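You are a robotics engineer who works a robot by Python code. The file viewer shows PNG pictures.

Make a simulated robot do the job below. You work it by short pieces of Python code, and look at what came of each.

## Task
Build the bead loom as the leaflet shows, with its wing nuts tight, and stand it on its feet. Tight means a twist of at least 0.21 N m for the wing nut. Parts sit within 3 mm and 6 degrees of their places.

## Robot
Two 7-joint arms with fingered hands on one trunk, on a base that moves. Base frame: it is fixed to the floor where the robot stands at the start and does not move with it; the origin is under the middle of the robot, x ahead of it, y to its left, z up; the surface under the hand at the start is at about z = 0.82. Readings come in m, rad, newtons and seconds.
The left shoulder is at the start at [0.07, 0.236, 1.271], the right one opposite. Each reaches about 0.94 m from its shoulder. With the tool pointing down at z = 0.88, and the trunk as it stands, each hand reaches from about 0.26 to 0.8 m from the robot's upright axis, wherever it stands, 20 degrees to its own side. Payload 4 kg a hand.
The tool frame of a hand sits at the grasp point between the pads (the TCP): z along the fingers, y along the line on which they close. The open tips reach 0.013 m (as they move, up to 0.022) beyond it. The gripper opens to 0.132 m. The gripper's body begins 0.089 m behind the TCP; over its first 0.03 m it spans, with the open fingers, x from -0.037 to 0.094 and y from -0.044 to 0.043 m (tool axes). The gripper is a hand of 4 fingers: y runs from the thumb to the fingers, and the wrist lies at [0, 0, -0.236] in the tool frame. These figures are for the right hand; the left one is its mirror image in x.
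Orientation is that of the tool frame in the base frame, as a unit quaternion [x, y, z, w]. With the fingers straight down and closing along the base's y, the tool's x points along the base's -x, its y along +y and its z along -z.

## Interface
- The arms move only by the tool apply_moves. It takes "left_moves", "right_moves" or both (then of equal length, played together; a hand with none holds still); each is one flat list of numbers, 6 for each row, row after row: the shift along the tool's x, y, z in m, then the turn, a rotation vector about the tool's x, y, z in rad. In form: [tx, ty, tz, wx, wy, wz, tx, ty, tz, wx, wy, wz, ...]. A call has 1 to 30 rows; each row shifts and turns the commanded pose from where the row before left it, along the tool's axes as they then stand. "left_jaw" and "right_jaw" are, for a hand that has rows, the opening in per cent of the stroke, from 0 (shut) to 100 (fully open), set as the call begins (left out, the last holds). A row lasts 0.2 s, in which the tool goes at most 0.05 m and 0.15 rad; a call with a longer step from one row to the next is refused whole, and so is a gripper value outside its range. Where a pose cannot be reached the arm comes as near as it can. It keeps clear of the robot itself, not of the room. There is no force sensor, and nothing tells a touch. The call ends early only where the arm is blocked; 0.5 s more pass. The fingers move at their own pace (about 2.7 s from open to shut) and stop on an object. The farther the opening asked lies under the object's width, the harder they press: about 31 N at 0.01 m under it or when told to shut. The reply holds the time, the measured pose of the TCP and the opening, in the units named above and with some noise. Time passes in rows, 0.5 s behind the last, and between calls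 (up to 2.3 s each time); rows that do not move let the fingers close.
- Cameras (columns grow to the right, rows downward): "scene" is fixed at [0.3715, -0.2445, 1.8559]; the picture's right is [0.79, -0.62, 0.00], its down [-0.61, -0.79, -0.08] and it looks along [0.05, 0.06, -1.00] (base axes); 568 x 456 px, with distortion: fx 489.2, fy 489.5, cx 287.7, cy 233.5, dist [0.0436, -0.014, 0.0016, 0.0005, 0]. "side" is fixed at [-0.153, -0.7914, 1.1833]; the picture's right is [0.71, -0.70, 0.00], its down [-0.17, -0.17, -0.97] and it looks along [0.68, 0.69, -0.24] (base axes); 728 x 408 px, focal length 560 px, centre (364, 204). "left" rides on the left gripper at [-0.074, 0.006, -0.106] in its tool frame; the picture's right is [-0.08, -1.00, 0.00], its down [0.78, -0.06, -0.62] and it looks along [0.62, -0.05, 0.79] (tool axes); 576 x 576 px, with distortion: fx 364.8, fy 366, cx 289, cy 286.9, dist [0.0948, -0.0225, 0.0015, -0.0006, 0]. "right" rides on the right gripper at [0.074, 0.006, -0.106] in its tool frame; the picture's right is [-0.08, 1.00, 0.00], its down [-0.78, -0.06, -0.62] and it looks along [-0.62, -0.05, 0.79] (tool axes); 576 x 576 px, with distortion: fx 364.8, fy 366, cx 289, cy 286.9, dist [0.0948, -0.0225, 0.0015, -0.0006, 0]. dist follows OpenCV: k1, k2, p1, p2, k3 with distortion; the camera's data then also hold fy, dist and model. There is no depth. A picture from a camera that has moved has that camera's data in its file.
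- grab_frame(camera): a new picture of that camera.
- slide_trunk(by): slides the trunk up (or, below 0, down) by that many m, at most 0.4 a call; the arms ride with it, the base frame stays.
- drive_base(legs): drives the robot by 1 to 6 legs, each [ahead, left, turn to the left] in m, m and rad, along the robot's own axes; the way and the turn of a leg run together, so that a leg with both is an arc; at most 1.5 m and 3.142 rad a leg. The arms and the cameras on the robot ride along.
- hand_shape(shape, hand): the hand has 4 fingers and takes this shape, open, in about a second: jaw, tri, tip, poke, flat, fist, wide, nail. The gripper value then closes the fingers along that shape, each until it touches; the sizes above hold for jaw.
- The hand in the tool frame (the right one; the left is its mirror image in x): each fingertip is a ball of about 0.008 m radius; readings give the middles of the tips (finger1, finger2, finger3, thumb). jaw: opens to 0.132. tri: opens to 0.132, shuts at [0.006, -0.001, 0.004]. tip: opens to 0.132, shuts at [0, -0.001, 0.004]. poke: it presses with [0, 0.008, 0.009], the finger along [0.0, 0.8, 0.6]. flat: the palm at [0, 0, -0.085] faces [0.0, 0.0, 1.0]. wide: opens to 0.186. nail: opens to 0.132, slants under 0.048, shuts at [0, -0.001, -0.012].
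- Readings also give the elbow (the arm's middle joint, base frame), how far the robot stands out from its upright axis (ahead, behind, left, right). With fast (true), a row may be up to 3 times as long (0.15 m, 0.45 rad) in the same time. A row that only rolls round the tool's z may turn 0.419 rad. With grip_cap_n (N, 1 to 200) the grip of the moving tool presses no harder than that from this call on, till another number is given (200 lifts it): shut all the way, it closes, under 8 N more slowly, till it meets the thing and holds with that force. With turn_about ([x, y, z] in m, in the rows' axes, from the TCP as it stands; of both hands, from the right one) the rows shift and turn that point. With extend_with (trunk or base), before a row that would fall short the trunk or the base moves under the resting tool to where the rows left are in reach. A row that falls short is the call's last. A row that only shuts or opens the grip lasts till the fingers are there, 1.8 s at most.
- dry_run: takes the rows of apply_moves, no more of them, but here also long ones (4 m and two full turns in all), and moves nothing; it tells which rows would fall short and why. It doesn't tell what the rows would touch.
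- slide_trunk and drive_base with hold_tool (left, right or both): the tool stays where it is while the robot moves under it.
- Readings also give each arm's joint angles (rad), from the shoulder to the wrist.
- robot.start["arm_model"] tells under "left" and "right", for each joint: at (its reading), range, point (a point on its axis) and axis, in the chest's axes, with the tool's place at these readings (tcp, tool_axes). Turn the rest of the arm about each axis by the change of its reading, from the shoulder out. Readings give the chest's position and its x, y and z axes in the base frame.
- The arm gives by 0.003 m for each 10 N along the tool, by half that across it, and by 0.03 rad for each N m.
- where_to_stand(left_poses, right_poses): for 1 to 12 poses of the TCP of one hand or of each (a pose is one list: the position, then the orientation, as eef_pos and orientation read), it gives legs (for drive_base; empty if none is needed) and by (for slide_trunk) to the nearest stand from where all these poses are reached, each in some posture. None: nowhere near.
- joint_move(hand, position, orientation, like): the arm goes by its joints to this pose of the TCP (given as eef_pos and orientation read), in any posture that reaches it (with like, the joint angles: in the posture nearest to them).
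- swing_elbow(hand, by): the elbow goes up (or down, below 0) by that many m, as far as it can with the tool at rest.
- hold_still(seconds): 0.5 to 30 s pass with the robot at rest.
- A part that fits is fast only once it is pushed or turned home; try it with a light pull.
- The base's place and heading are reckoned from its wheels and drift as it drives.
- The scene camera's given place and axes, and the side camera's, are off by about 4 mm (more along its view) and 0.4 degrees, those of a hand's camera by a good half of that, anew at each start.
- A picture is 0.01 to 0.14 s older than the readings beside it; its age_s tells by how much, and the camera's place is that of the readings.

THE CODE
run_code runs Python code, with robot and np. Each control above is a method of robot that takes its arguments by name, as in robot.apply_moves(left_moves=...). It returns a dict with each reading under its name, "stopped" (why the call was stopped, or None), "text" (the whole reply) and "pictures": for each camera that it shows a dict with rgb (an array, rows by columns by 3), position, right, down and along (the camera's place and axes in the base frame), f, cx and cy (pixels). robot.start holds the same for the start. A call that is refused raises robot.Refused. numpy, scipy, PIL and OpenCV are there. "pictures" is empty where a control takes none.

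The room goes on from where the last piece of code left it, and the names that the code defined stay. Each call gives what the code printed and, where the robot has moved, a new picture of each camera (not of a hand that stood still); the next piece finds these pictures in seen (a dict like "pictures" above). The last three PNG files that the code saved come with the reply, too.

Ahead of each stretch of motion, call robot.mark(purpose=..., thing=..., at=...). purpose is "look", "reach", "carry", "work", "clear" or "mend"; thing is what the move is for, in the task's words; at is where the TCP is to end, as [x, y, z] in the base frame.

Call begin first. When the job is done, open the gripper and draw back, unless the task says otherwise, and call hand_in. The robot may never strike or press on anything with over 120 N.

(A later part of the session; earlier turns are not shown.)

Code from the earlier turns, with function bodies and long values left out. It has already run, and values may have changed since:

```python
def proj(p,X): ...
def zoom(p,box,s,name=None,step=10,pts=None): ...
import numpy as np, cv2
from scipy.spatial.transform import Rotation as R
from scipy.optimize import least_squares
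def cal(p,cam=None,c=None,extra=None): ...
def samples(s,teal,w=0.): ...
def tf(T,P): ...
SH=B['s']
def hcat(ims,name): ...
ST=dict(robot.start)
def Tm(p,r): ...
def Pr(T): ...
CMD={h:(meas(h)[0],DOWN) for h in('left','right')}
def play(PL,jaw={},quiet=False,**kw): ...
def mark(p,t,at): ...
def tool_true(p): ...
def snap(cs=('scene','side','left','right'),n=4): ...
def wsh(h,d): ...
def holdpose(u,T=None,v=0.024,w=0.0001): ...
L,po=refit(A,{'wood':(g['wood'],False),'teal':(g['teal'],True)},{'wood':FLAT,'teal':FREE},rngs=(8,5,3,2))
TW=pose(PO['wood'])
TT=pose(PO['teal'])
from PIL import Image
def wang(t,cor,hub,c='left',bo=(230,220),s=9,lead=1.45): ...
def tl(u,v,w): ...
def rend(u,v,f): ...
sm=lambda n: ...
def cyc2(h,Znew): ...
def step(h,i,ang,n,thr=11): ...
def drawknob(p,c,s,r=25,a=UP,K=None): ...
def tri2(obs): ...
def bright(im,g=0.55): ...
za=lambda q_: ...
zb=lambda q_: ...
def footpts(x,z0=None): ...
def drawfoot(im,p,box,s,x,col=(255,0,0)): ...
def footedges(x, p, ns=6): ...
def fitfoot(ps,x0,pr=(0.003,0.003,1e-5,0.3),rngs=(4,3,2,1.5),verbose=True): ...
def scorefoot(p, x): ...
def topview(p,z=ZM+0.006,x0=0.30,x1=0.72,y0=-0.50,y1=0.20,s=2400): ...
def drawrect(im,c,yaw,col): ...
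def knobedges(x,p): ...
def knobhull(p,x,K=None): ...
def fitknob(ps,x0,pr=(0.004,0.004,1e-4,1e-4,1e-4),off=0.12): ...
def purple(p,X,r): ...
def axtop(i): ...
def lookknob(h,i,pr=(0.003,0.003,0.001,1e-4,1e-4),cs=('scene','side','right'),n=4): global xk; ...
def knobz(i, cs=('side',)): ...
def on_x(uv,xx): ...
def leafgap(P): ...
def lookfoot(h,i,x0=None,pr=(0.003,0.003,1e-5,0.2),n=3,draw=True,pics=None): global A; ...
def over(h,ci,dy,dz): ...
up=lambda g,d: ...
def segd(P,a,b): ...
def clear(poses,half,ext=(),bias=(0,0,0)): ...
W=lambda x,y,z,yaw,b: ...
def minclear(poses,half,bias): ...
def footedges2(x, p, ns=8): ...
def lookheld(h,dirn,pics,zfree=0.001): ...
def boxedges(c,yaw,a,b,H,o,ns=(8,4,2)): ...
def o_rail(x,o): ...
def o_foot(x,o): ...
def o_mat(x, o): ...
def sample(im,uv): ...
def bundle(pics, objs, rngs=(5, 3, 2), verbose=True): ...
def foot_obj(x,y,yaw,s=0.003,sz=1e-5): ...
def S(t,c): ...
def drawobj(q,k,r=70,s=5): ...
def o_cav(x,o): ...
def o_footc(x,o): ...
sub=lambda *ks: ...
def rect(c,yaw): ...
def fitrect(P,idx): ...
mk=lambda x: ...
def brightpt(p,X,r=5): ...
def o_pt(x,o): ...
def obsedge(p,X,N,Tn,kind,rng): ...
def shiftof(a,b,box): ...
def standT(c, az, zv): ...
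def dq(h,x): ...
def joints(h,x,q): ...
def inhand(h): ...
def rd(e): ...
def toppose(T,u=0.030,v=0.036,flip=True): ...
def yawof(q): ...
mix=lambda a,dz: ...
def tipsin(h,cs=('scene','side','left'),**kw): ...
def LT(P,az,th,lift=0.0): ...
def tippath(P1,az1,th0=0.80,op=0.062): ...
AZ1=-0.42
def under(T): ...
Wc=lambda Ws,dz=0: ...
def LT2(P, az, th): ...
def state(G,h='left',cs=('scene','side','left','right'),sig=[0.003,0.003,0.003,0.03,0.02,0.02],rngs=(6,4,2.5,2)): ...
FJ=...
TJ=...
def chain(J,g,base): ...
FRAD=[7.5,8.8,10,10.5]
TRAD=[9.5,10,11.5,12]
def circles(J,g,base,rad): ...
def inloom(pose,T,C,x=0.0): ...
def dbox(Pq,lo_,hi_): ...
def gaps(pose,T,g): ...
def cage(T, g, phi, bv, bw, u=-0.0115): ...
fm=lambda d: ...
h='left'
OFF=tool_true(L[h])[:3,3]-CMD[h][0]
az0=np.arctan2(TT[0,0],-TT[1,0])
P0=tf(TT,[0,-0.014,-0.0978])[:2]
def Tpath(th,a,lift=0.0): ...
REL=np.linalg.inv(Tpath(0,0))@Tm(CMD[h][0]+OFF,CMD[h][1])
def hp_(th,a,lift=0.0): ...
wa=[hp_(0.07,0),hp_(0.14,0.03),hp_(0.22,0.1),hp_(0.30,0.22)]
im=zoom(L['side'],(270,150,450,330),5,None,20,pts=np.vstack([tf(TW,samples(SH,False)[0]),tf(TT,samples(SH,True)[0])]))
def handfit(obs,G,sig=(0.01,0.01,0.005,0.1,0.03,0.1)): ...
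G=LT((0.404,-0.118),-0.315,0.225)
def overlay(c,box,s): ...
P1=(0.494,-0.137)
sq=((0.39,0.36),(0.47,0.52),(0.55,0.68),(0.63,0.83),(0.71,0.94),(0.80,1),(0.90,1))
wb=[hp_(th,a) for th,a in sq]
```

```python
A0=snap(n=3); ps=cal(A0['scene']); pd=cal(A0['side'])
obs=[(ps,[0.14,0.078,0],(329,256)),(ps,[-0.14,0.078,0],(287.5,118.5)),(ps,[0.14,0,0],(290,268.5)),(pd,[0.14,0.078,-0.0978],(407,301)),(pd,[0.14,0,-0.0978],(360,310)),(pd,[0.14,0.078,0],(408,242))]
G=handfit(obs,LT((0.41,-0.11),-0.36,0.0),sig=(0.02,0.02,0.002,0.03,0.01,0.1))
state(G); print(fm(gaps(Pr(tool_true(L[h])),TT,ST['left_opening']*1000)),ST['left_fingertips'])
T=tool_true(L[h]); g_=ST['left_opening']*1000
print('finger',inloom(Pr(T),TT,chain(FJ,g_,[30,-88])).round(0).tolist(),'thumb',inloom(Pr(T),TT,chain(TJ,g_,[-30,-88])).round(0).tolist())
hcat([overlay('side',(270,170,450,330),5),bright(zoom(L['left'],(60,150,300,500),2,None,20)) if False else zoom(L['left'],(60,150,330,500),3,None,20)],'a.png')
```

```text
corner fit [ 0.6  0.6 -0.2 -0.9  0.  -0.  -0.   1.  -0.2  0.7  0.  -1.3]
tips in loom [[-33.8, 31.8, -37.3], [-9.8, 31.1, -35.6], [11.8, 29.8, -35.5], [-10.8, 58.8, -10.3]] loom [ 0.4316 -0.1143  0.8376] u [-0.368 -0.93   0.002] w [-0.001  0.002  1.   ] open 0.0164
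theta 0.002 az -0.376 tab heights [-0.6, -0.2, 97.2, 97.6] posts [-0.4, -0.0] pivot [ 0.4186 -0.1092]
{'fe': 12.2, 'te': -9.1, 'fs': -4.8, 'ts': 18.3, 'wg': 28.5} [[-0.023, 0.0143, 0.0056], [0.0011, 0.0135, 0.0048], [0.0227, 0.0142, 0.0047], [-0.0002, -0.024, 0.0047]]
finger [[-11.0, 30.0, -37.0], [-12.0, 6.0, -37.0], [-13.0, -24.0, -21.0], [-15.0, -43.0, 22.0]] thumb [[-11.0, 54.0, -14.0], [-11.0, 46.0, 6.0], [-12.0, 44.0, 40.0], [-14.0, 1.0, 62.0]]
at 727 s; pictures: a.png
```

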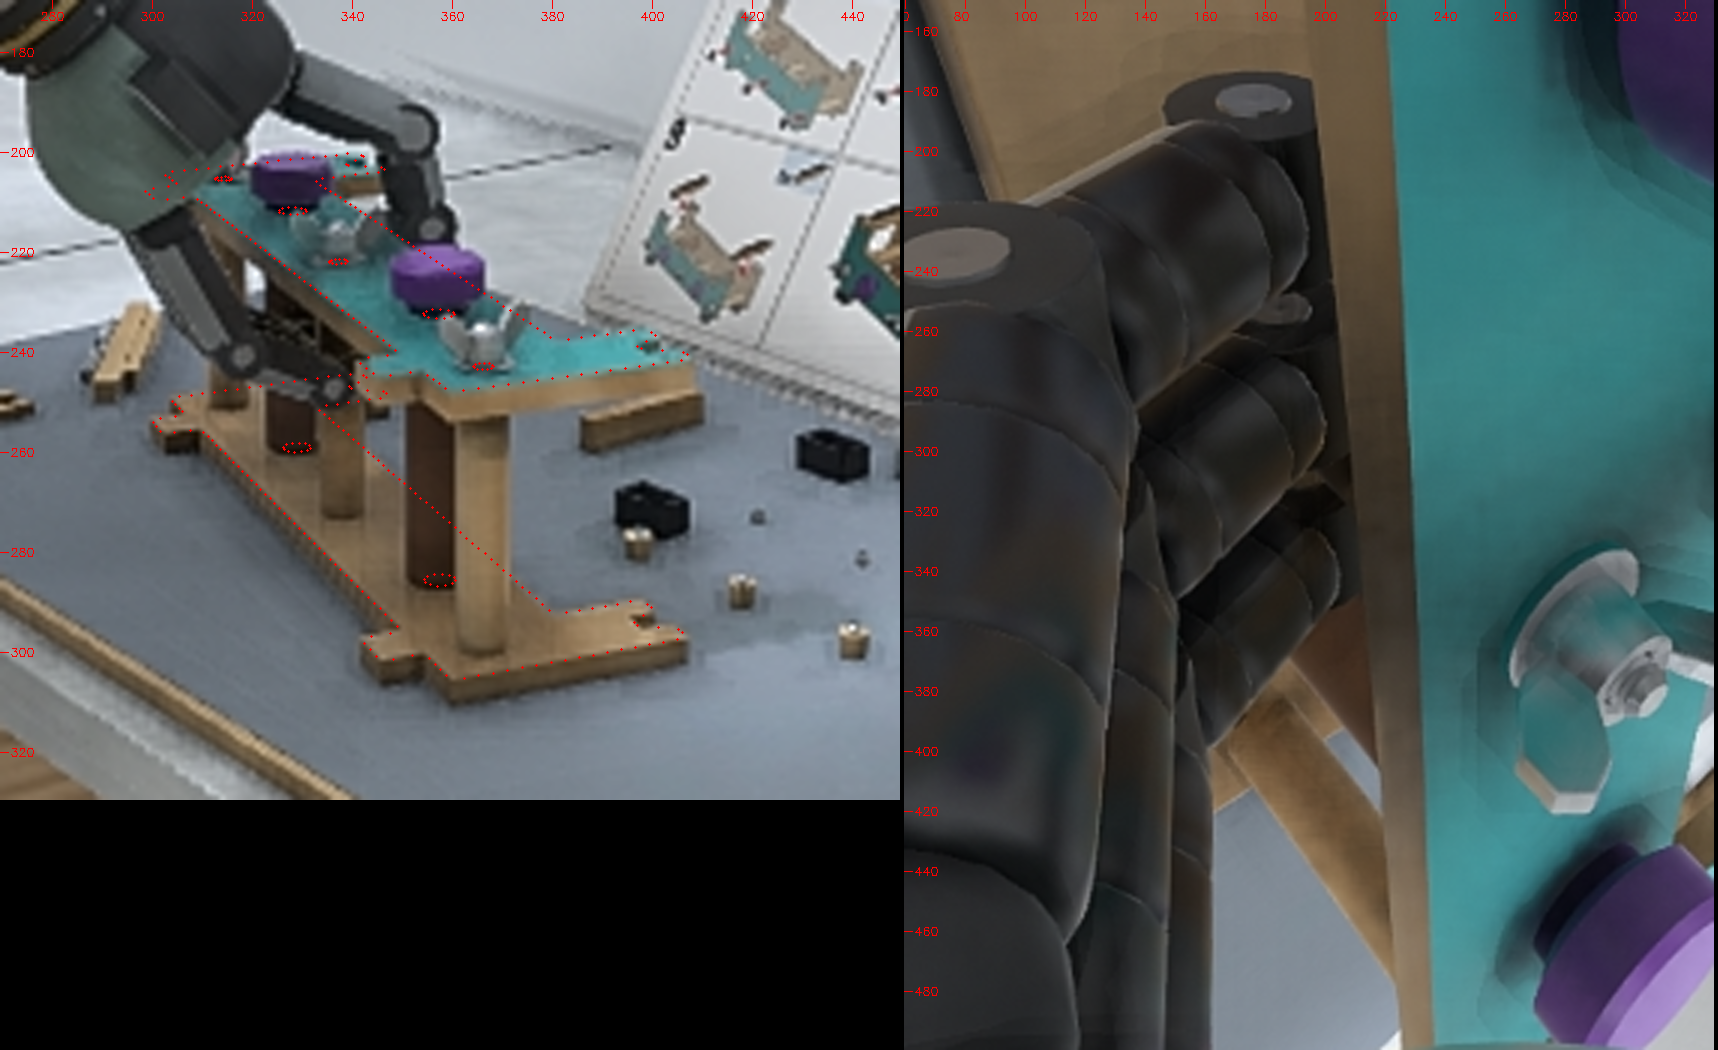

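```python
def oncorner(T,g,phi,t,u,gap=0.5,corner=(0,-0.009)):
    # tool pose with the teal's near lower corner on the inner side of the fingers' middle links (t=0 at the last joint; t<0: on the tip link)
    C=chain(FJ,g,[30,-88]); a,b,r=(C[1],C[2],8.8+1.2*t) if t>=0 else (C[1],C[0],8.8+1.3*t)
    d=(b-a)/np.linalg.norm(b-a); n=np.array([d[1],-d[0]]); n*=-np.sign(n[0]); Pq=a+(b-a)*abs(t)+n*(r+gap)
    q=holdpose(0,T)[1]*R.from_rotvec([-phi,0,0]); return (tf(T,[u,corner[0],corner[1]])-q.apply([0,Pq[0]*0.001,Pq[1]*0.001]),q)
def gaps(pose,T,g,rs=7.5):
    F=circles(FJ,g,[30,-88],FRAD); H=circles(TJ,g,[-30,-88],TRAD); f=inloom(pose,T,F); t=inloom(pose,T,H)
    sp=lambda Q,r:(np.hypot(Q[:,0],Q[:,1]-18)-rs-r)[Q[:,2]<-9].min() if (Q[:,2]<-9).any() else 99
    wing=np.array([[-5,2,17],[-4,5,19.]])
    return dict(fe=(dbox(f[:,1:],[0,-9],[48,0])-F[:,2]).min(),te=(dbox(t[:,1:],[0,-9],[48,0])-H[:,2]).min(),fs=sp(f,F[:,2]),ts=sp(t,H[:,2]),wg=min((np.linalg.norm(f-w_,axis=1)-F[:,2]-1.5).min() for w_ in wing),bv=f[0,1],bw=f[0,2],tv=t[0,1],tw=t[0,2])
for phi in(-0.73,-0.55,-0.35,-0.15,0.05,0.2,0.3): print(phi,fm(gaps(oncorner(TT,36,phi,0.3 if phi<0 else 0.3-phi*0.6,-0.011),TT,36)))
print('cage')
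for g_,phi,t in((16,0.33,0.0),(16,0.33,0.1),(16,0.28,0.1),(15,0.3,0.15),(15,0.25,0.15),(18,0.33,0.05),(14,0.3,0.2),(16,0.38,0.1)): print(g_,phi,t,fm(gaps(oncorner(TT,g_,phi,t,-0.001,0),TT,g_)))
```

```text
-0.73 {'fe': 0.6, 'te': 9.8, 'fs': -4.5, 'ts': 99.0, 'wg': 21.0, 'bv': 25.8, 'bw': -25.9, 'tv': 64.5, 'tw': 10.1}
-0.55 {'fe': 0.6, 'te': 8.4, 'fs': -4.2, 'ts': 99.0, 'wg': 16.6, 'bv': 22.3, 'bw': -30.3, 'tv': 66.9, 'tw': -1.8}
-0.35 {'fe': 0.6, 'te': 8.9, 'fs': -4.0, 'ts': 33.0, 'wg': 11.6, 'bv': 17.7, 'bw': -34.3, 'tv': 67.0, 'tw': -15.2}
-0.15 {'fe': 0.6, 'te': 9.8, 'fs': -2.6, 'ts': 30.7, 'wg': 6.7, 'bv': 12.3, 'bw': -37.3, 'tv': 64.4, 'tw': -28.4}
0.05 {'fe': 0.5, 'te': 12.1, 'fs': 1.1, 'ts': 25.5, 'wg': 2.6, 'bv': 6.2, 'bw': -38.2, 'tv': 59.1, 'tw': -39.8}
0.2 {'fe': 0.5, 'te': 14.3, 'fs': 4.6, 'ts': 20.4, 'wg': 1.1, 'bv': 1.7, 'bw': -35.8, 'tv': 53.7, 'tw': -45.3}
0.3 {'fe': -0.1, 'te': 16.2, 'fs': 6.8, 'ts': 16.8, 'wg': 0.2, 'bv': -0.8, 'bw': -33.8, 'tv': 50.0, 'tw': -48.5}
cage
16 0.33 0.0 {'fe': -0.6, 'te': 1.6, 'fs': 1.0, 'ts': -1.4, 'wg': 0.9, 'bv': 2.0, 'bw': -30.1, 'tv': 33.6, 'tw': -39.8}
16 0.33 0.1 {'fe': -0.1, 'te': 4.3, 'fs': 1.1, 'ts': -1.4, 'wg': 0.9, 'bv': 2.0, 'bw': -33.4, 'tv': 33.5, 'tw': -43.2}
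16 0.28 0.1 {'fe': 0.0, 'te': 2.4, 'fs': -0.2, 'ts': 0.2, 'wg': 1.9, 'bv': 3.2, 'bw': -33.3, 'tv': 35.2, 'tw': -41.5}
15 0.3 0.15 {'fe': 0.0, 'te': 3.9, 'fs': 0.1, 'ts': -1.2, 'wg': 0.7, 'bv': 2.9, 'bw': -34.9, 'tv': 33.8, 'tw': -43.4}
15 0.25 0.15 {'fe': 0.0, 'te': 1.9, 'fs': -1.2, 'ts': 0.5, 'wg': 1.8, 'bv': 4.2, 'bw': -34.8, 'tv': 35.5, 'tw': -41.7}
18 0.33 0.05 {'fe': -0.1, 'te': 4.3, 'fs': 1.4, 'ts': 0.1, 'wg': 0.7, 'bv': 1.6, 'bw': -32.0, 'tv': 35.1, 'tw': -42.4}
14 0.3 0.2 {'fe': 0.0, 'te': 4.6, 'fs': -0.1, 'ts': -1.9, 'wg': -0.0, 'bv': 3.2, 'bw': -36.5, 'tv': 33.1, 'tw': -44.7}
16 0.38 0.1 {'fe': -0.6, 'te': 6.3, 'fs': 2.3, 'ts': -3.2, 'wg': -0.4, 'bv': 0.8, 'bw': -33.5, 'tv': 31.8, 'tw': -44.8}
at 727 s; pictures: none, as the robot has not moved
```

```python
OFF=np.array([0.0005,0.0008,0.0015])
sq=((-0.73,0.33,-0.011,5),(-0.66,0.32,-0.011,1.5),(-0.57,0.3,-0.011,1),(-0.47,0.3,-0.011,1),(-0.37,0.3,-0.011,1),(-0.27,0.28,-0.011,1),(-0.17,0.26,-0.011,1),(-0.07,0.22,-0.011,1),(0.04,0.17,-0.011,1),(0.15,0.12,-0.008,1),(0.26,0.08,0.0,1))
ws=[oncorner(TT,36,phi,t,u,gp_) for phi,t,u,gp_ in sq]; print(fm(gaps(ws[-1],TT,36))); ws=[(p-OFF,q) for p,q in ws]; print(np.round(ws[0][0]-CMD[h][0],4),dq(h,ws))
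mark('mend','loom',ws[-1][0].tolist())
play({h:ws},{h:0.036},grip_cap_n=20)
state(TT,sig=[0.004,0.005,0.002,0.05,0.01,0.03],rngs=(10,8,6,4,2.5,2)); print(fm(gaps(Pr(tool_true(L[h])),TT,ST['left_opening']*1000)))
hcat([overlay('side',(270,170,450,330),5),overlay('scene',(220,110,360,290),4)],'a.png')
```

```text
{'fe': 0.7, 'te': 13.7, 'fs': 3.3, 'ts': 16.1, 'wg': 1.6, 'bv': -0.3, 'bw': -32.5, 'tv': 51.1, 'tw': -45.2}
[ 0.0011 -0.0044  0.0196] every row is in reach
t 730.0 rows 11
left pos [ 0.4538 -0.1231  0.8908] err mm [-1.1  1.3  0.1] rot err mrad [-1.4  6.   2.4] open 0.0358 j [ 1.69 -0.35 -2.07  1.06 -1.28  0.58 -0.55]
tips in loom [[-25.1, 2.1, -32.3], [-3.0, 2.9, -32.4], [21.3, 2.9, -32.0], [-1.5, 55.7, -46.0]] loom [ 0.4272 -0.1151  0.8376] u [-0.36  -0.933  0.001] w [-0.001  0.001  1.   ] open 0.0358
theta 0.001 az -0.369 tab heights [-0.5, -0.3, 97.3, 97.5] posts [-0.4, -0.2] pivot [ 0.4141 -0.1101]
{'fe': -3.2, 'te': 16.6, 'fs': -0.4, 'ts': 19.6, 'wg': -2.8, 'bv': 3.5, 'bw': -32.7, 'tv': 54.6, 'tw': -45.5}
at 730 s; pictures: scene, left, side, a.png
```

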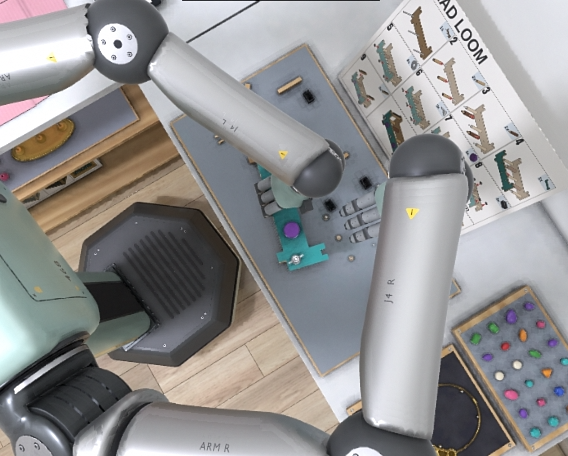

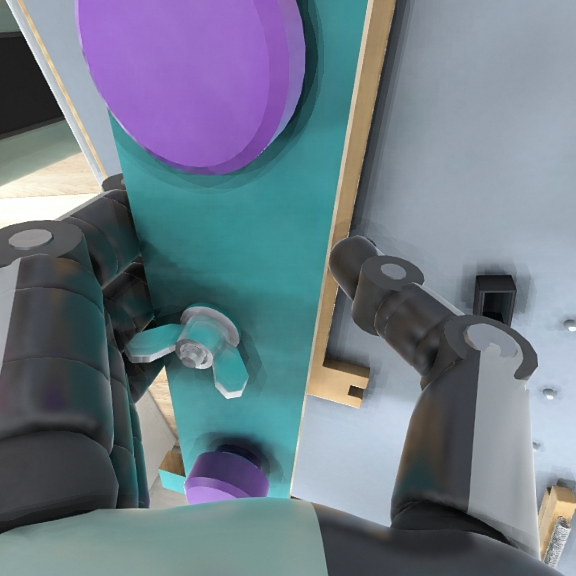

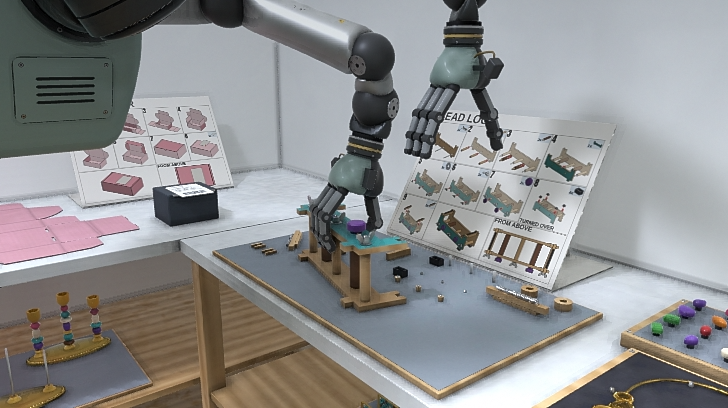

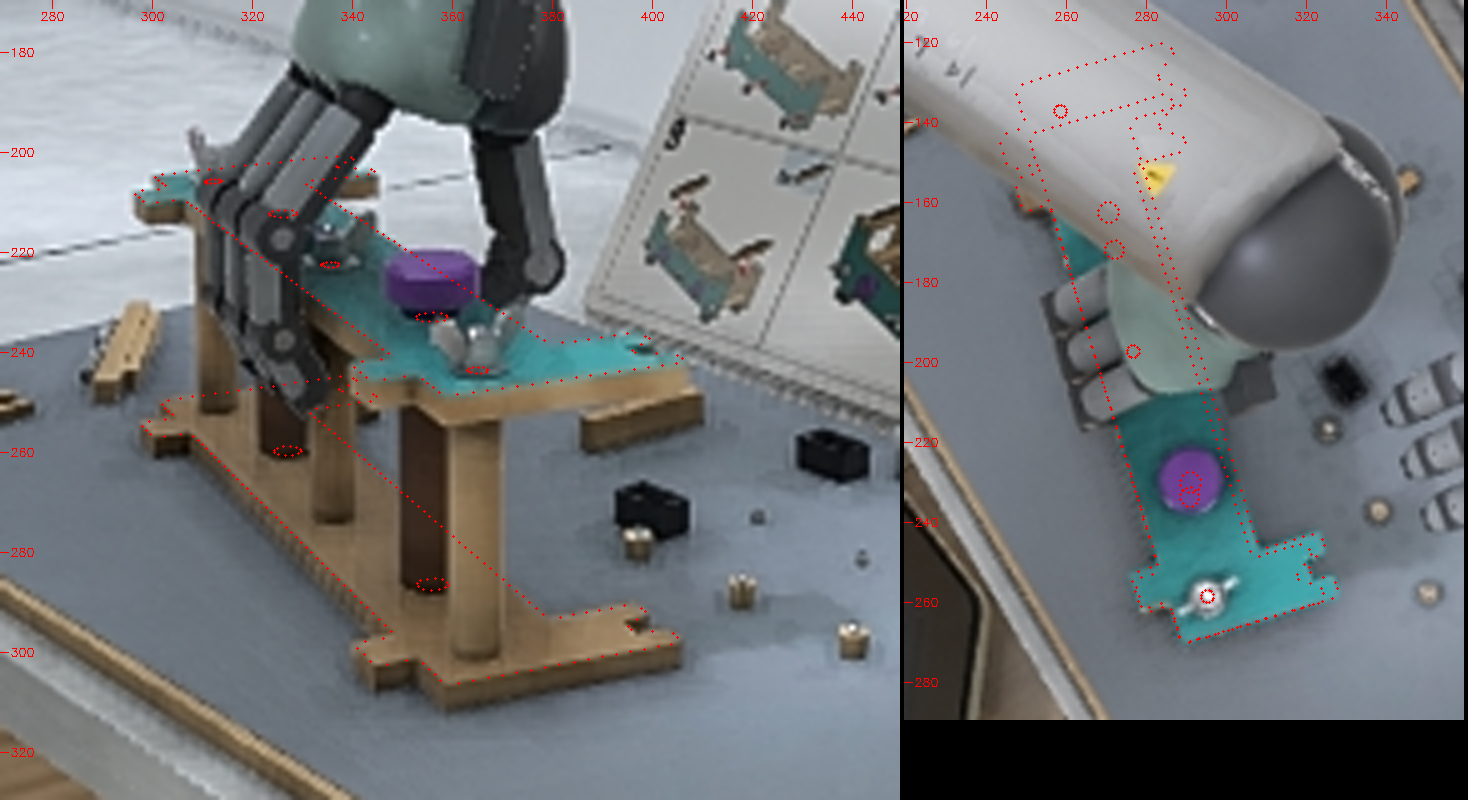

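```python
OFF=tool_true(L[h])[:3,3]-CMD[h][0]; print(OFF)
c=cage(TT,13,0.26,0.0045,-0.0315,u=0.0); g=(c[0]-OFF,c[1]); print(fm(gaps(c,TT,13)),(g[0]-CMD[h][0]).round(4))
mark('mend','loom',g[0].tolist())
play({h:[g,g,g]},{h:0.013},grip_cap_n=12)
state(TT); print(fm(gaps(Pr(tool_true(L[h])),TT,ST['left_opening']*1000)),ST['left_fingertips'])
```

```text
[0.0002 0.0004 0.0012]
{'fe': -0.3, 'te': -1.3, 'fs': -1.5, 'ts': -1.3, 'wg': 2.8, 'bv': 4.5, 'bw': -31.5, 'tv': 33.7, 'tw': -38.2} [-0.01    0.002   0.0042]
t 731.0 rows 3
left pos [ 0.4462 -0.1204  0.8943] err mm [ 1.3  2.  -0.6] rot err mrad [-1.6  2.6  3.3] open 0.0161 j [ 1.69 -0.32 -2.04  1.13 -1.28  0.55 -0.5 ]
tips in loom [[-24.1, 5.2, -32.2], [-0.7, 3.7, -30.8], [21.8, 5.0, -31.3], [-0.7, 35.7, -38.5]] loom [ 0.4271 -0.1151  0.8378] u [-0.36  -0.933  0.   ] w [-0.001  0.001  1.   ] open 0.0161
theta 0.001 az -0.369 tab heights [-0.3, -0.2, 97.5, 97.6] posts [-0.2, -0.1] pivot [ 0.4141 -0.11  ]
{'fe': -0.8, 'te': 0.8, 'fs': -1.2, 'ts': 1.5, 'wg': 1.7, 'bv': 4.2, 'bw': -31.3, 'tv': 36.5, 'tw': -39.0} [[-0.0231, 0.0143, 0.0055], [0.0003, 0.0162, 0.0046], [0.0228, 0.0149, 0.0049], [0.0004, -0.0167, 0.0037]]
at 731 s; pictures: scene, left, side
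```

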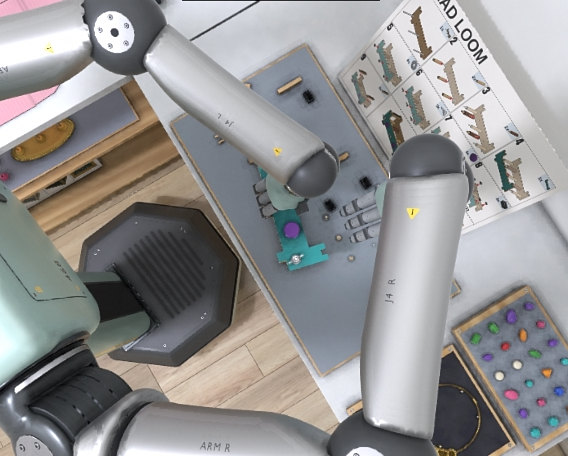

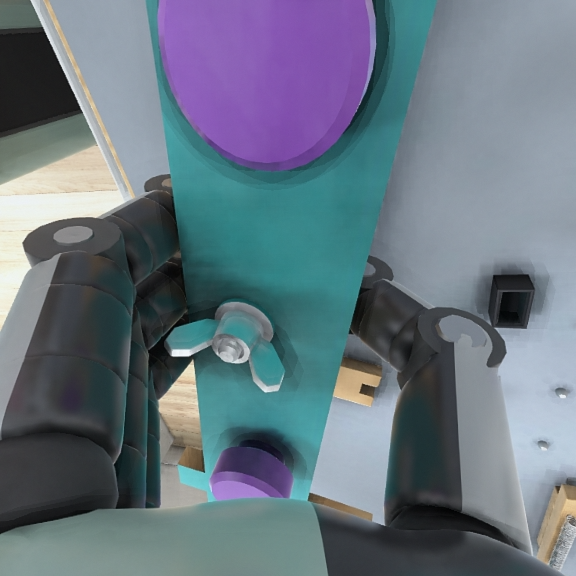

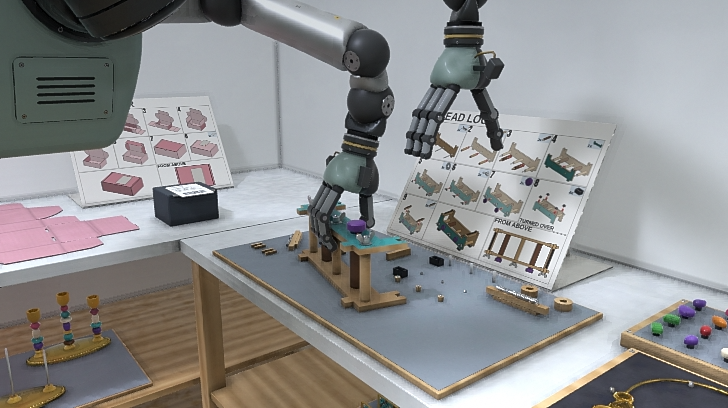

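```python
az0=np.arctan2(TT[0,0],-TT[1,0]); P0=tf(TT,[0,-0.014,-0.0978])[:2]
REL=np.linalg.inv(LT(P0,az0,0))@Tm(CMD[h][0]+OFF,CMD[h][1])
def hpose(P,az,th,lift=0.0):
    p,q=Pr(LT(P,az,th,lift)@REL); return (p-OFF,q)
wa=[hpose(P0,az0,th,lf) for th,lf in((0.0,0),(0.06,0.0003),(0.14,0.0006),(0.24,0.001),(0.34,0.001),(0.44,0.001),(0.52,0.001))]; print(dq(h,wa))
mark('carry','loom',wa[-1][0].tolist())
play({h:wa})
state(LT(P0,az0,0.49),sig=[0.004,0.005,0.004,0.08,0.02,0.03],rngs=(10,8,6,4,2.5,2)); print(fm(gaps(Pr(tool_true(L[h])),TT,ST['left_opening']*1000)))
hcat([overlay('side',(270,170,450,330),5),overlay('scene',(220,110,360,290),4)],'a.png')
```

```text
every row is in reach
t 732.9 rows 7
left pos [ 0.4084 -0.1073  0.9053] err mm [-1.3  1.5  1.7] rot err mrad [-1.6 -2.4  1.5] open 0.0124 j [ 1.77 -0.11 -1.94  1.89 -1.15 -0.19  0.04]
tips in loom [[-25.4, 5.8, -31.1], [-2.9, 3.8, -31.8], [20.1, 4.0, -30.1], [-1.0, 34.5, -36.5]] loom [ 0.4183 -0.1134  0.843 ] u [-0.341 -0.94   0.001] w [-0.438  0.159  0.885] open 0.0124
theta 0.485 az -0.347 tab heights [-0.6, -0.4, 86.0, 86.1] posts [42.3, 42.5] pivot [ 0.4106 -0.1106]
{'fe': -0.7, 'te': -3.4, 'fs': -2.4, 'ts': -0.3, 'wg': 2.7, 'bv': 5.6, 'bw': -30.7, 'tv': 34.5, 'tw': -36.2}
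at 733 s; pictures: scene, left, side, a.png
```

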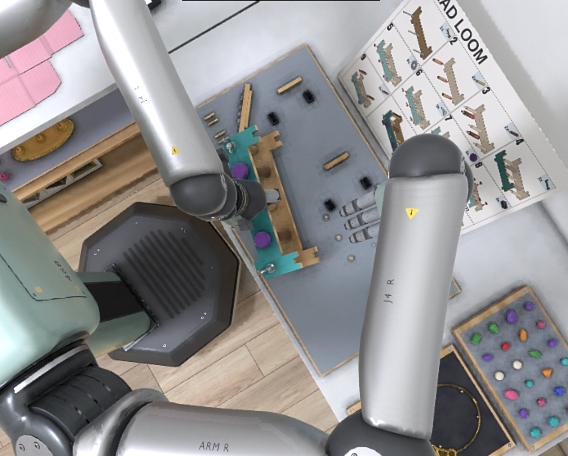

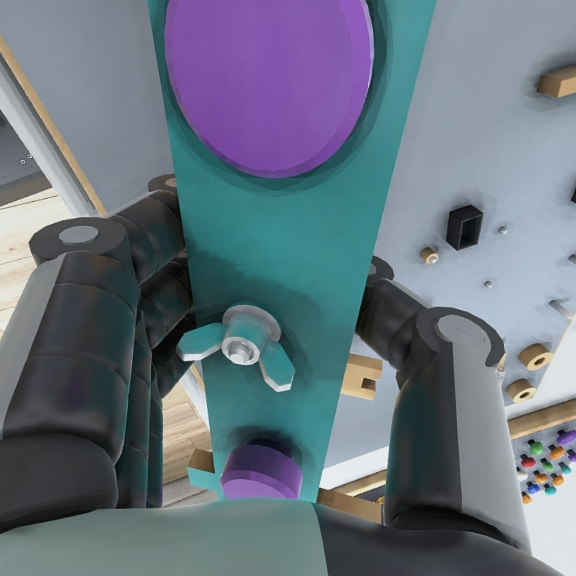

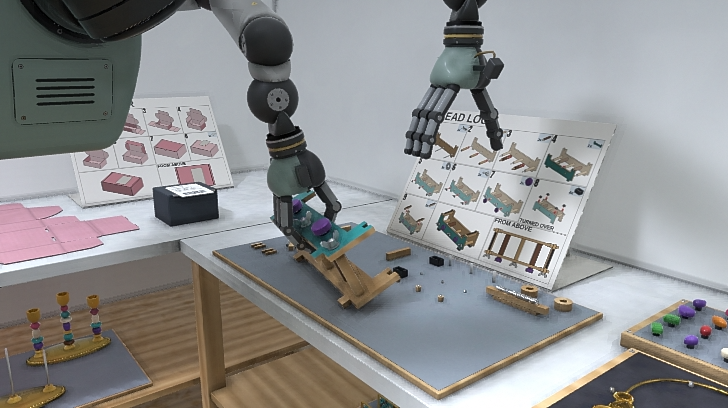

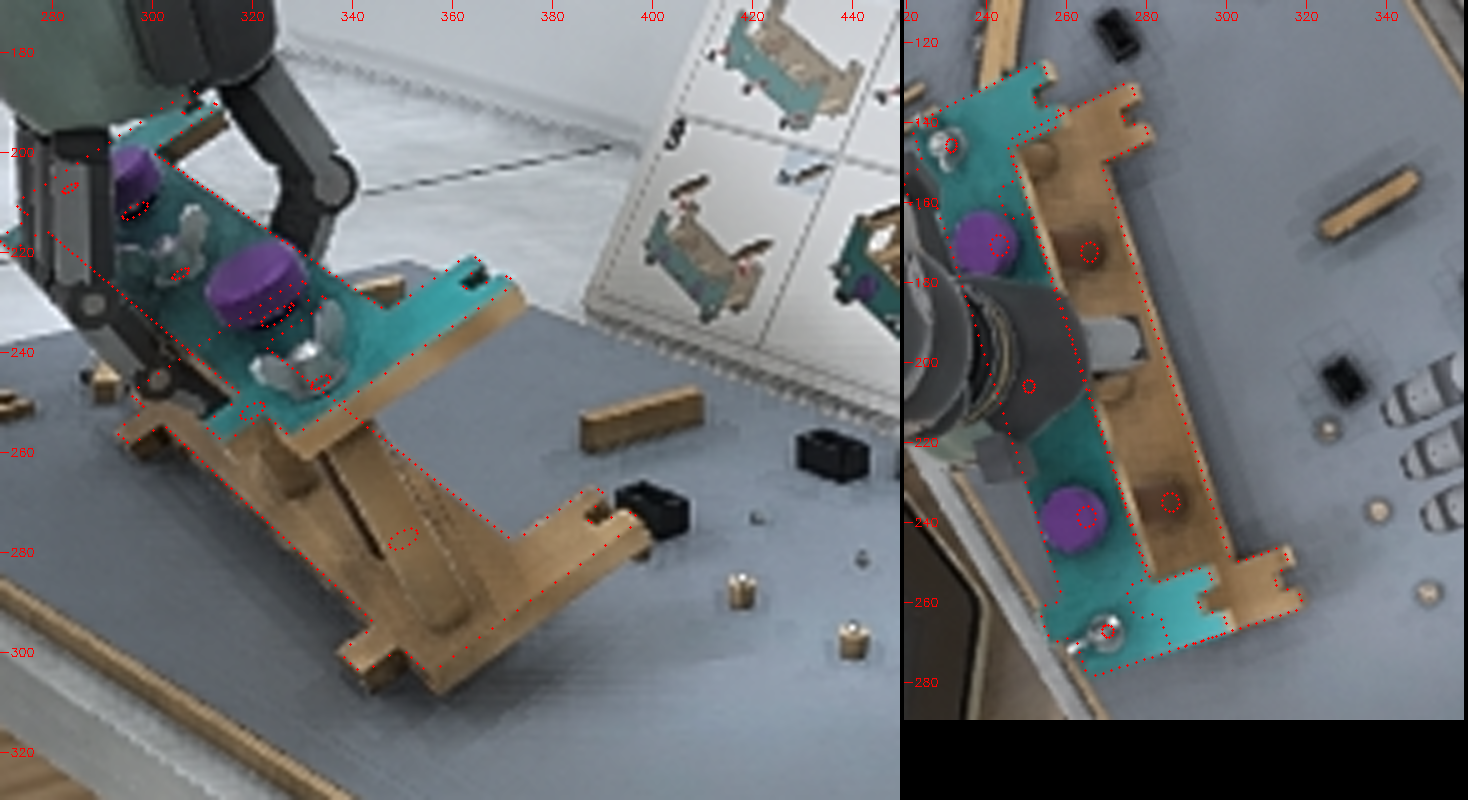

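```python
mark('carry','loom',(CMD[h][0]+[0,0,0.008]).tolist())
play({h:[wsh(h,[1,0,3]),wsh(h,[2,0,8.5])]})
G=TT.copy(); G[2,3]+=0.005; G[0,3]+=0.002
state(G,sig=[0.004,0.005,0.004,0.08,0.05,0.03],rngs=(10,8,6,4,2.5,2)); print(fm(gaps(Pr(tool_true(L[h])),TT,ST['left_opening']*1000)))
hcat([overlay('side',(270,170,450,330),5),overlay('scene',(220,110,360,290),4)],'a.png')
```

```text
t 733.6 rows 2
left pos [ 0.4121 -0.1065  0.9125] err mm [0.4 2.3 0.4] rot err mrad [1.8 7.1 0.3] open 0.013 j [ 1.78 -0.1  -1.92  1.89 -1.16 -0.17  0.03]
tips in loom [[-23.8, 4.4, -26.5], [-1.0, 5.2, -26.1], [21.9, 4.8, -26.5], [-1.6, 37.0, -31.2]] loom [ 0.4213 -0.1135  0.8451] u [-0.381 -0.924  0.021] w [-0.415  0.191  0.89 ] open 0.013
theta 0.474 az -0.391 tab heights [-0.7, 4.1, 86.4, 91.1] posts [41.1, 46.2] pivot [ 0.4134 -0.1106]
{'fe': -4.2, 'te': -6.2, 'fs': -3.8, 'ts': 1.4, 'wg': 2.1, 'bv': 6.8, 'bw': -25.8, 'tv': 36.3, 'tw': -31.2}
at 735 s; pictures: scene, left, side, a.png
```

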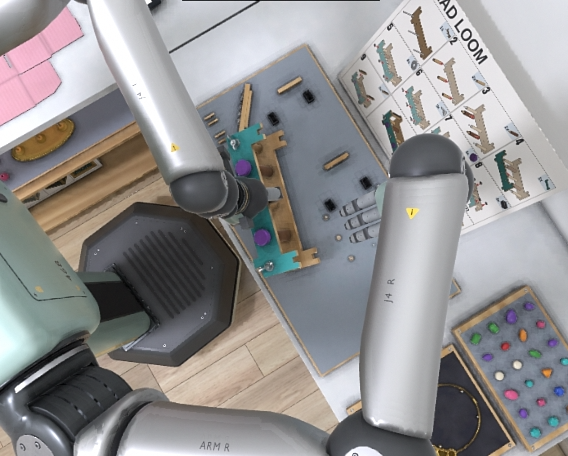

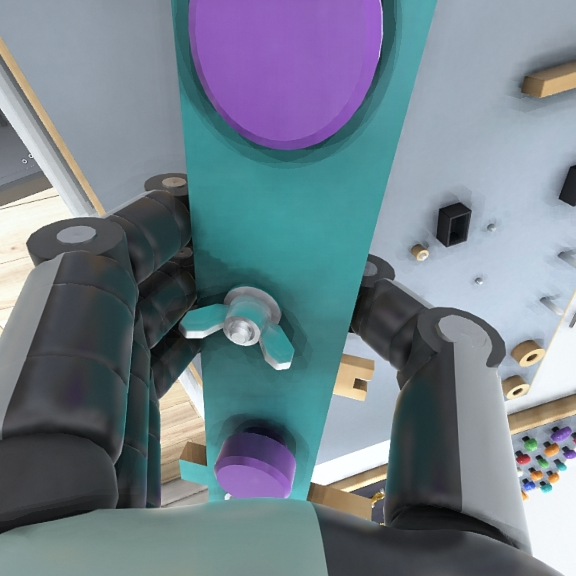

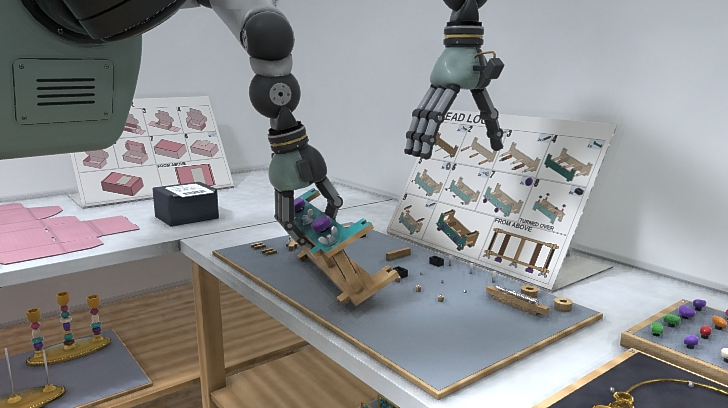

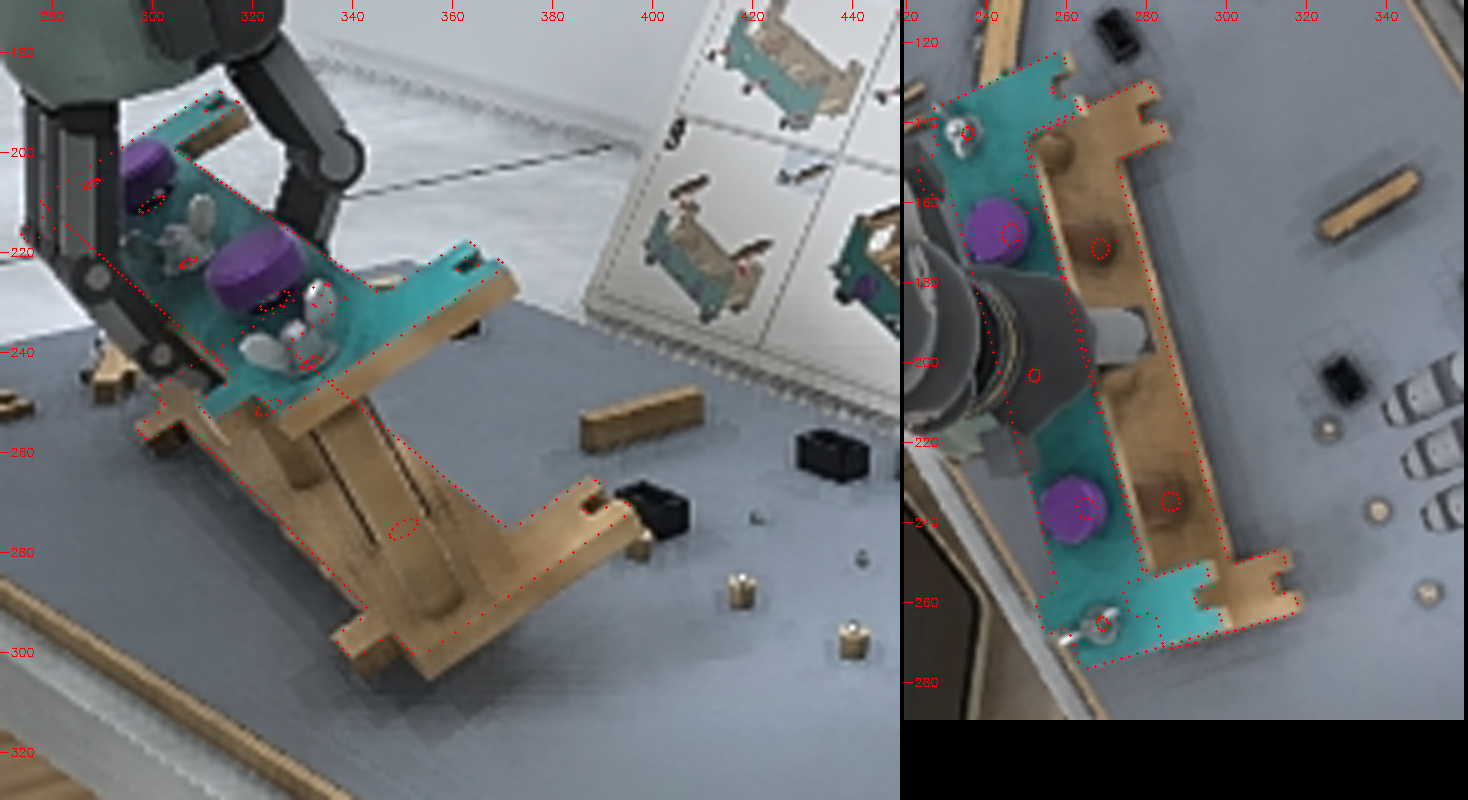

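```python
vh=np.array([np.cos(az0),np.sin(az0),0]); p,q=CMD[h]; q2=R.from_rotvec(vh*0.015)*q
print('u tilt change',R.from_rotvec(vh*0.015).apply(TT[:3,0])[2]-TT[2,0])
d=np.array([0.90,-0.35,0])
ws=[(p+[0.0005,0,0.005],q2),(p+d*0.004+[0,0,0.010],q2),(p+d*0.014+[0,0,0.012],q2),(p+d*0.026+[0,0,0.012],q2)]
mark('carry','loom',ws[-1][0].tolist())
play({h:ws})
G=TT.copy(); G[:3,3]+=d*0.026+[0,0,0.010]
state(G,sig=[0.004,0.005,0.004,0.08,0.05,0.03],rngs=(10,8,6,4,2.5,2)); print(fm(gaps(Pr(tool_true(L[h])),TT,ST['left_opening']*1000)))
hcat([overlay('side',(270,170,450,330),5),overlay('scene',(220,110,360,290),4)],'a.png')
```

```text
u tilt change -0.014994736018389517
t 736.0 rows 4
left pos [ 0.4367 -0.1162  0.9243] err mm [1.6 1.7 0.2] rot err mrad [5.3 5.  0.1] open 0.013 j [ 1.8  -0.12 -1.91  1.8  -1.17 -0.12 -0.03]
tips in loom [[-24.9, 6.1, -26.1], [-1.4, 7.3, -26.1], [20.7, 6.2, -28.9], [-2.0, 37.0, -30.9]] loom [ 0.4417 -0.1239  0.8573] u [-0.383 -0.921  0.068] w [-0.381  0.225  0.897] open 0.013
theta 0.453 az -0.394 tab heights [6.6, 21.6, 94.3, 109.3] posts [46.1, 62.4] pivot [ 0.4334 -0.1214]
{'fe': -4.3, 'te': -5.5, 'fs': -4.7, 'ts': 2.7, 'wg': 2.6, 'bv': 8.0, 'bw': -26.7, 'tv': 37.6, 'tw': -31.5}
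at 737 s; pictures: scene, left, side, a.png
```

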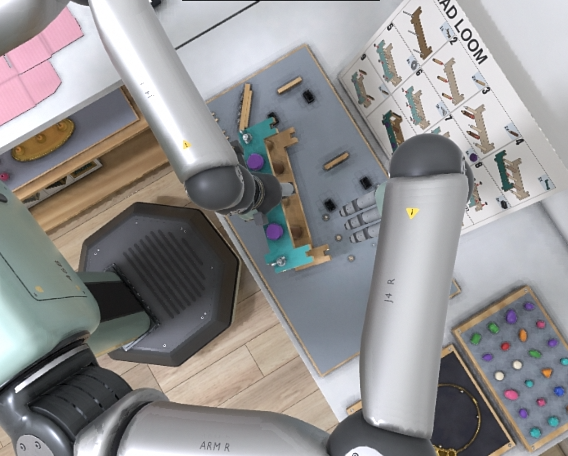

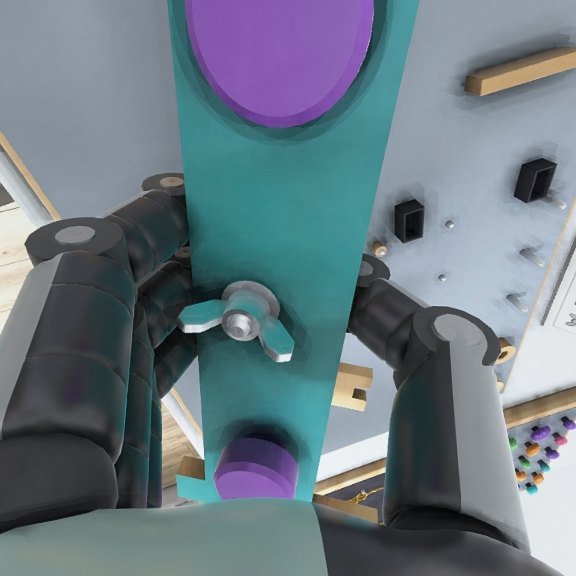

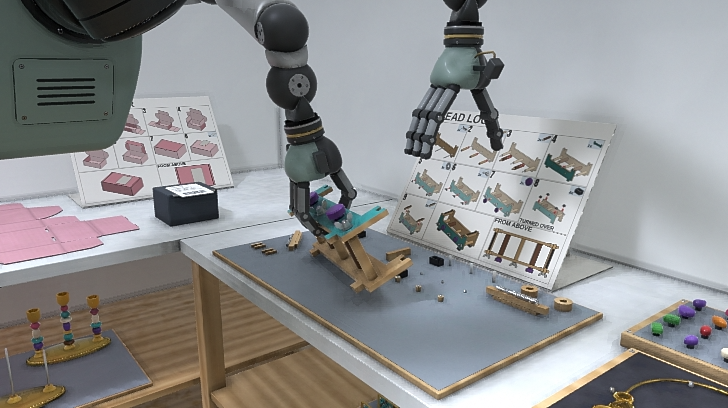

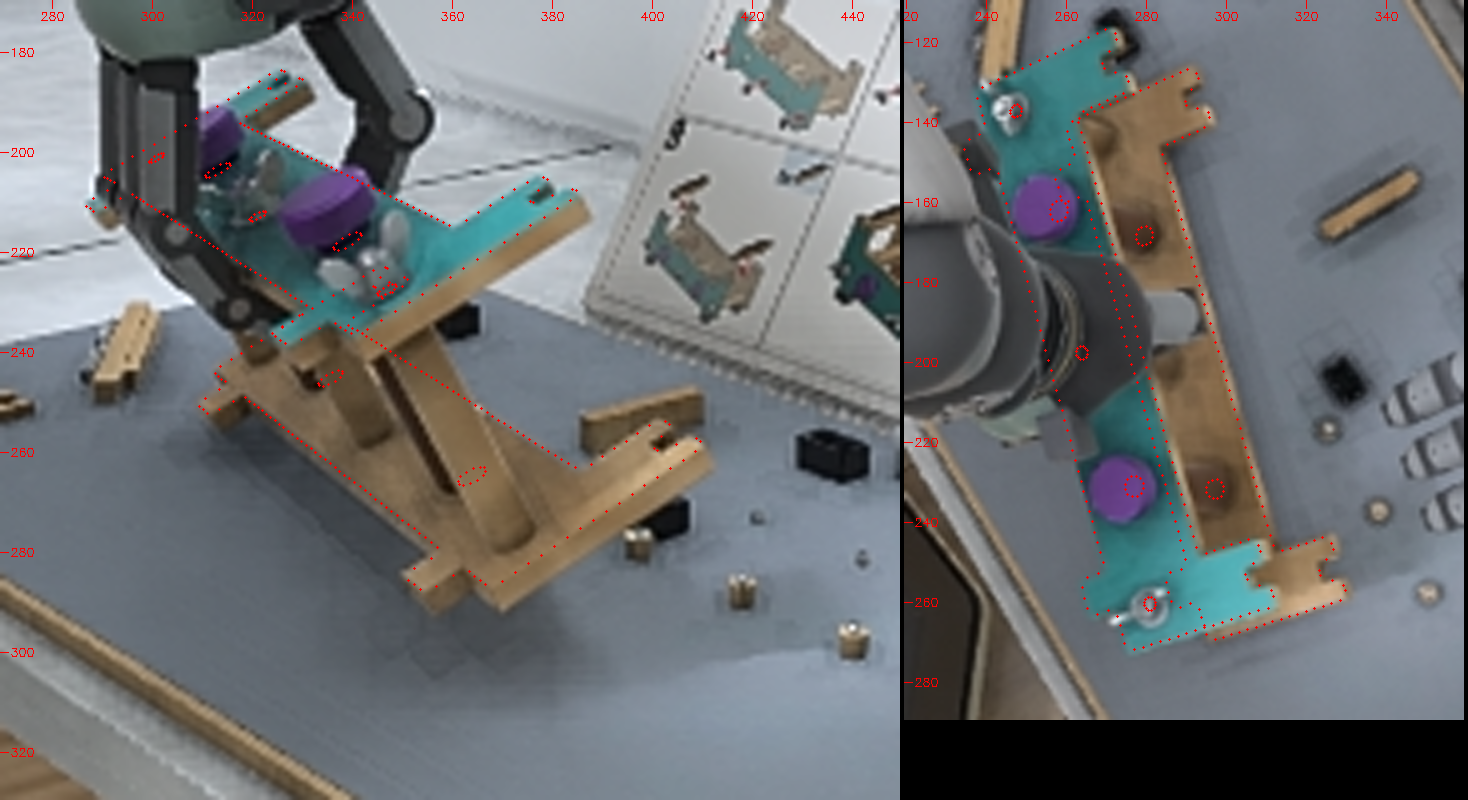

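```python
p,q=CMD[h]; D=np.r_[np.array([0.487,-0.135])-tf(TT,[0,-0.014,-0.0978])[:2],0]; q0_=R.from_rotvec(-vh*0.015)*q
ws=[(p+D*a+[0,0,dz],q) for a,dz in((0.12,0.001),(0.36,0.002),(0.64,0.002),(0.88,0.0),(1.0,-0.004))]+[(p+D+[0,0,-0.011],q0_),(p+D+[0,0,-0.017],q0_)]
mark('carry','loom',ws[-1][0].tolist())
play({h:ws})
state(LT((0.487,-0.135),-0.38,0.47),sig=[0.004,0.005,0.004,0.08,0.05,0.03],rngs=(10,8,6,4,2.5,2)); print(fm(gaps(Pr(tool_true(L[h])),TT,ST['left_opening']*1000)))
hcat([overlay('side',(290,170,470,330),5),overlay('scene',(220,100,360,280),4)],'a.png')
```

```text
t 739.1 rows 7
left pos [ 0.4883 -0.1289  0.9057] err mm [-0.4  2.6 -1.4] rot err mrad [4.1 3.9 0.8] open 0.0139 j [ 1.76 -0.13 -1.96  1.6  -1.1  -0.09 -0.2 ]
tips in loom [[-26.0, 4.7, -29.1], [-2.7, 5.3, -28.4], [20.4, 4.9, -29.6], [-3.0, 36.4, -34.6]] loom [ 0.4971 -0.1367  0.843 ] u [-0.366 -0.931  0.001] w [-0.443  0.175  0.879] open 0.0139
theta 0.497 az -0.374 tab heights [-0.7, -0.4, 85.3, 85.6] posts [43.1, 43.5] pivot [ 0.4896 -0.1338]
{'fe': -2.1, 'te': -2.8, 'fs': -2.1, 'ts': 1.1, 'wg': 1.5, 'bv': 5.6, 'bw': -29.0, 'tv': 35.8, 'tw': -35.4}
at 739 s; pictures: scene, left, side, a.png
```

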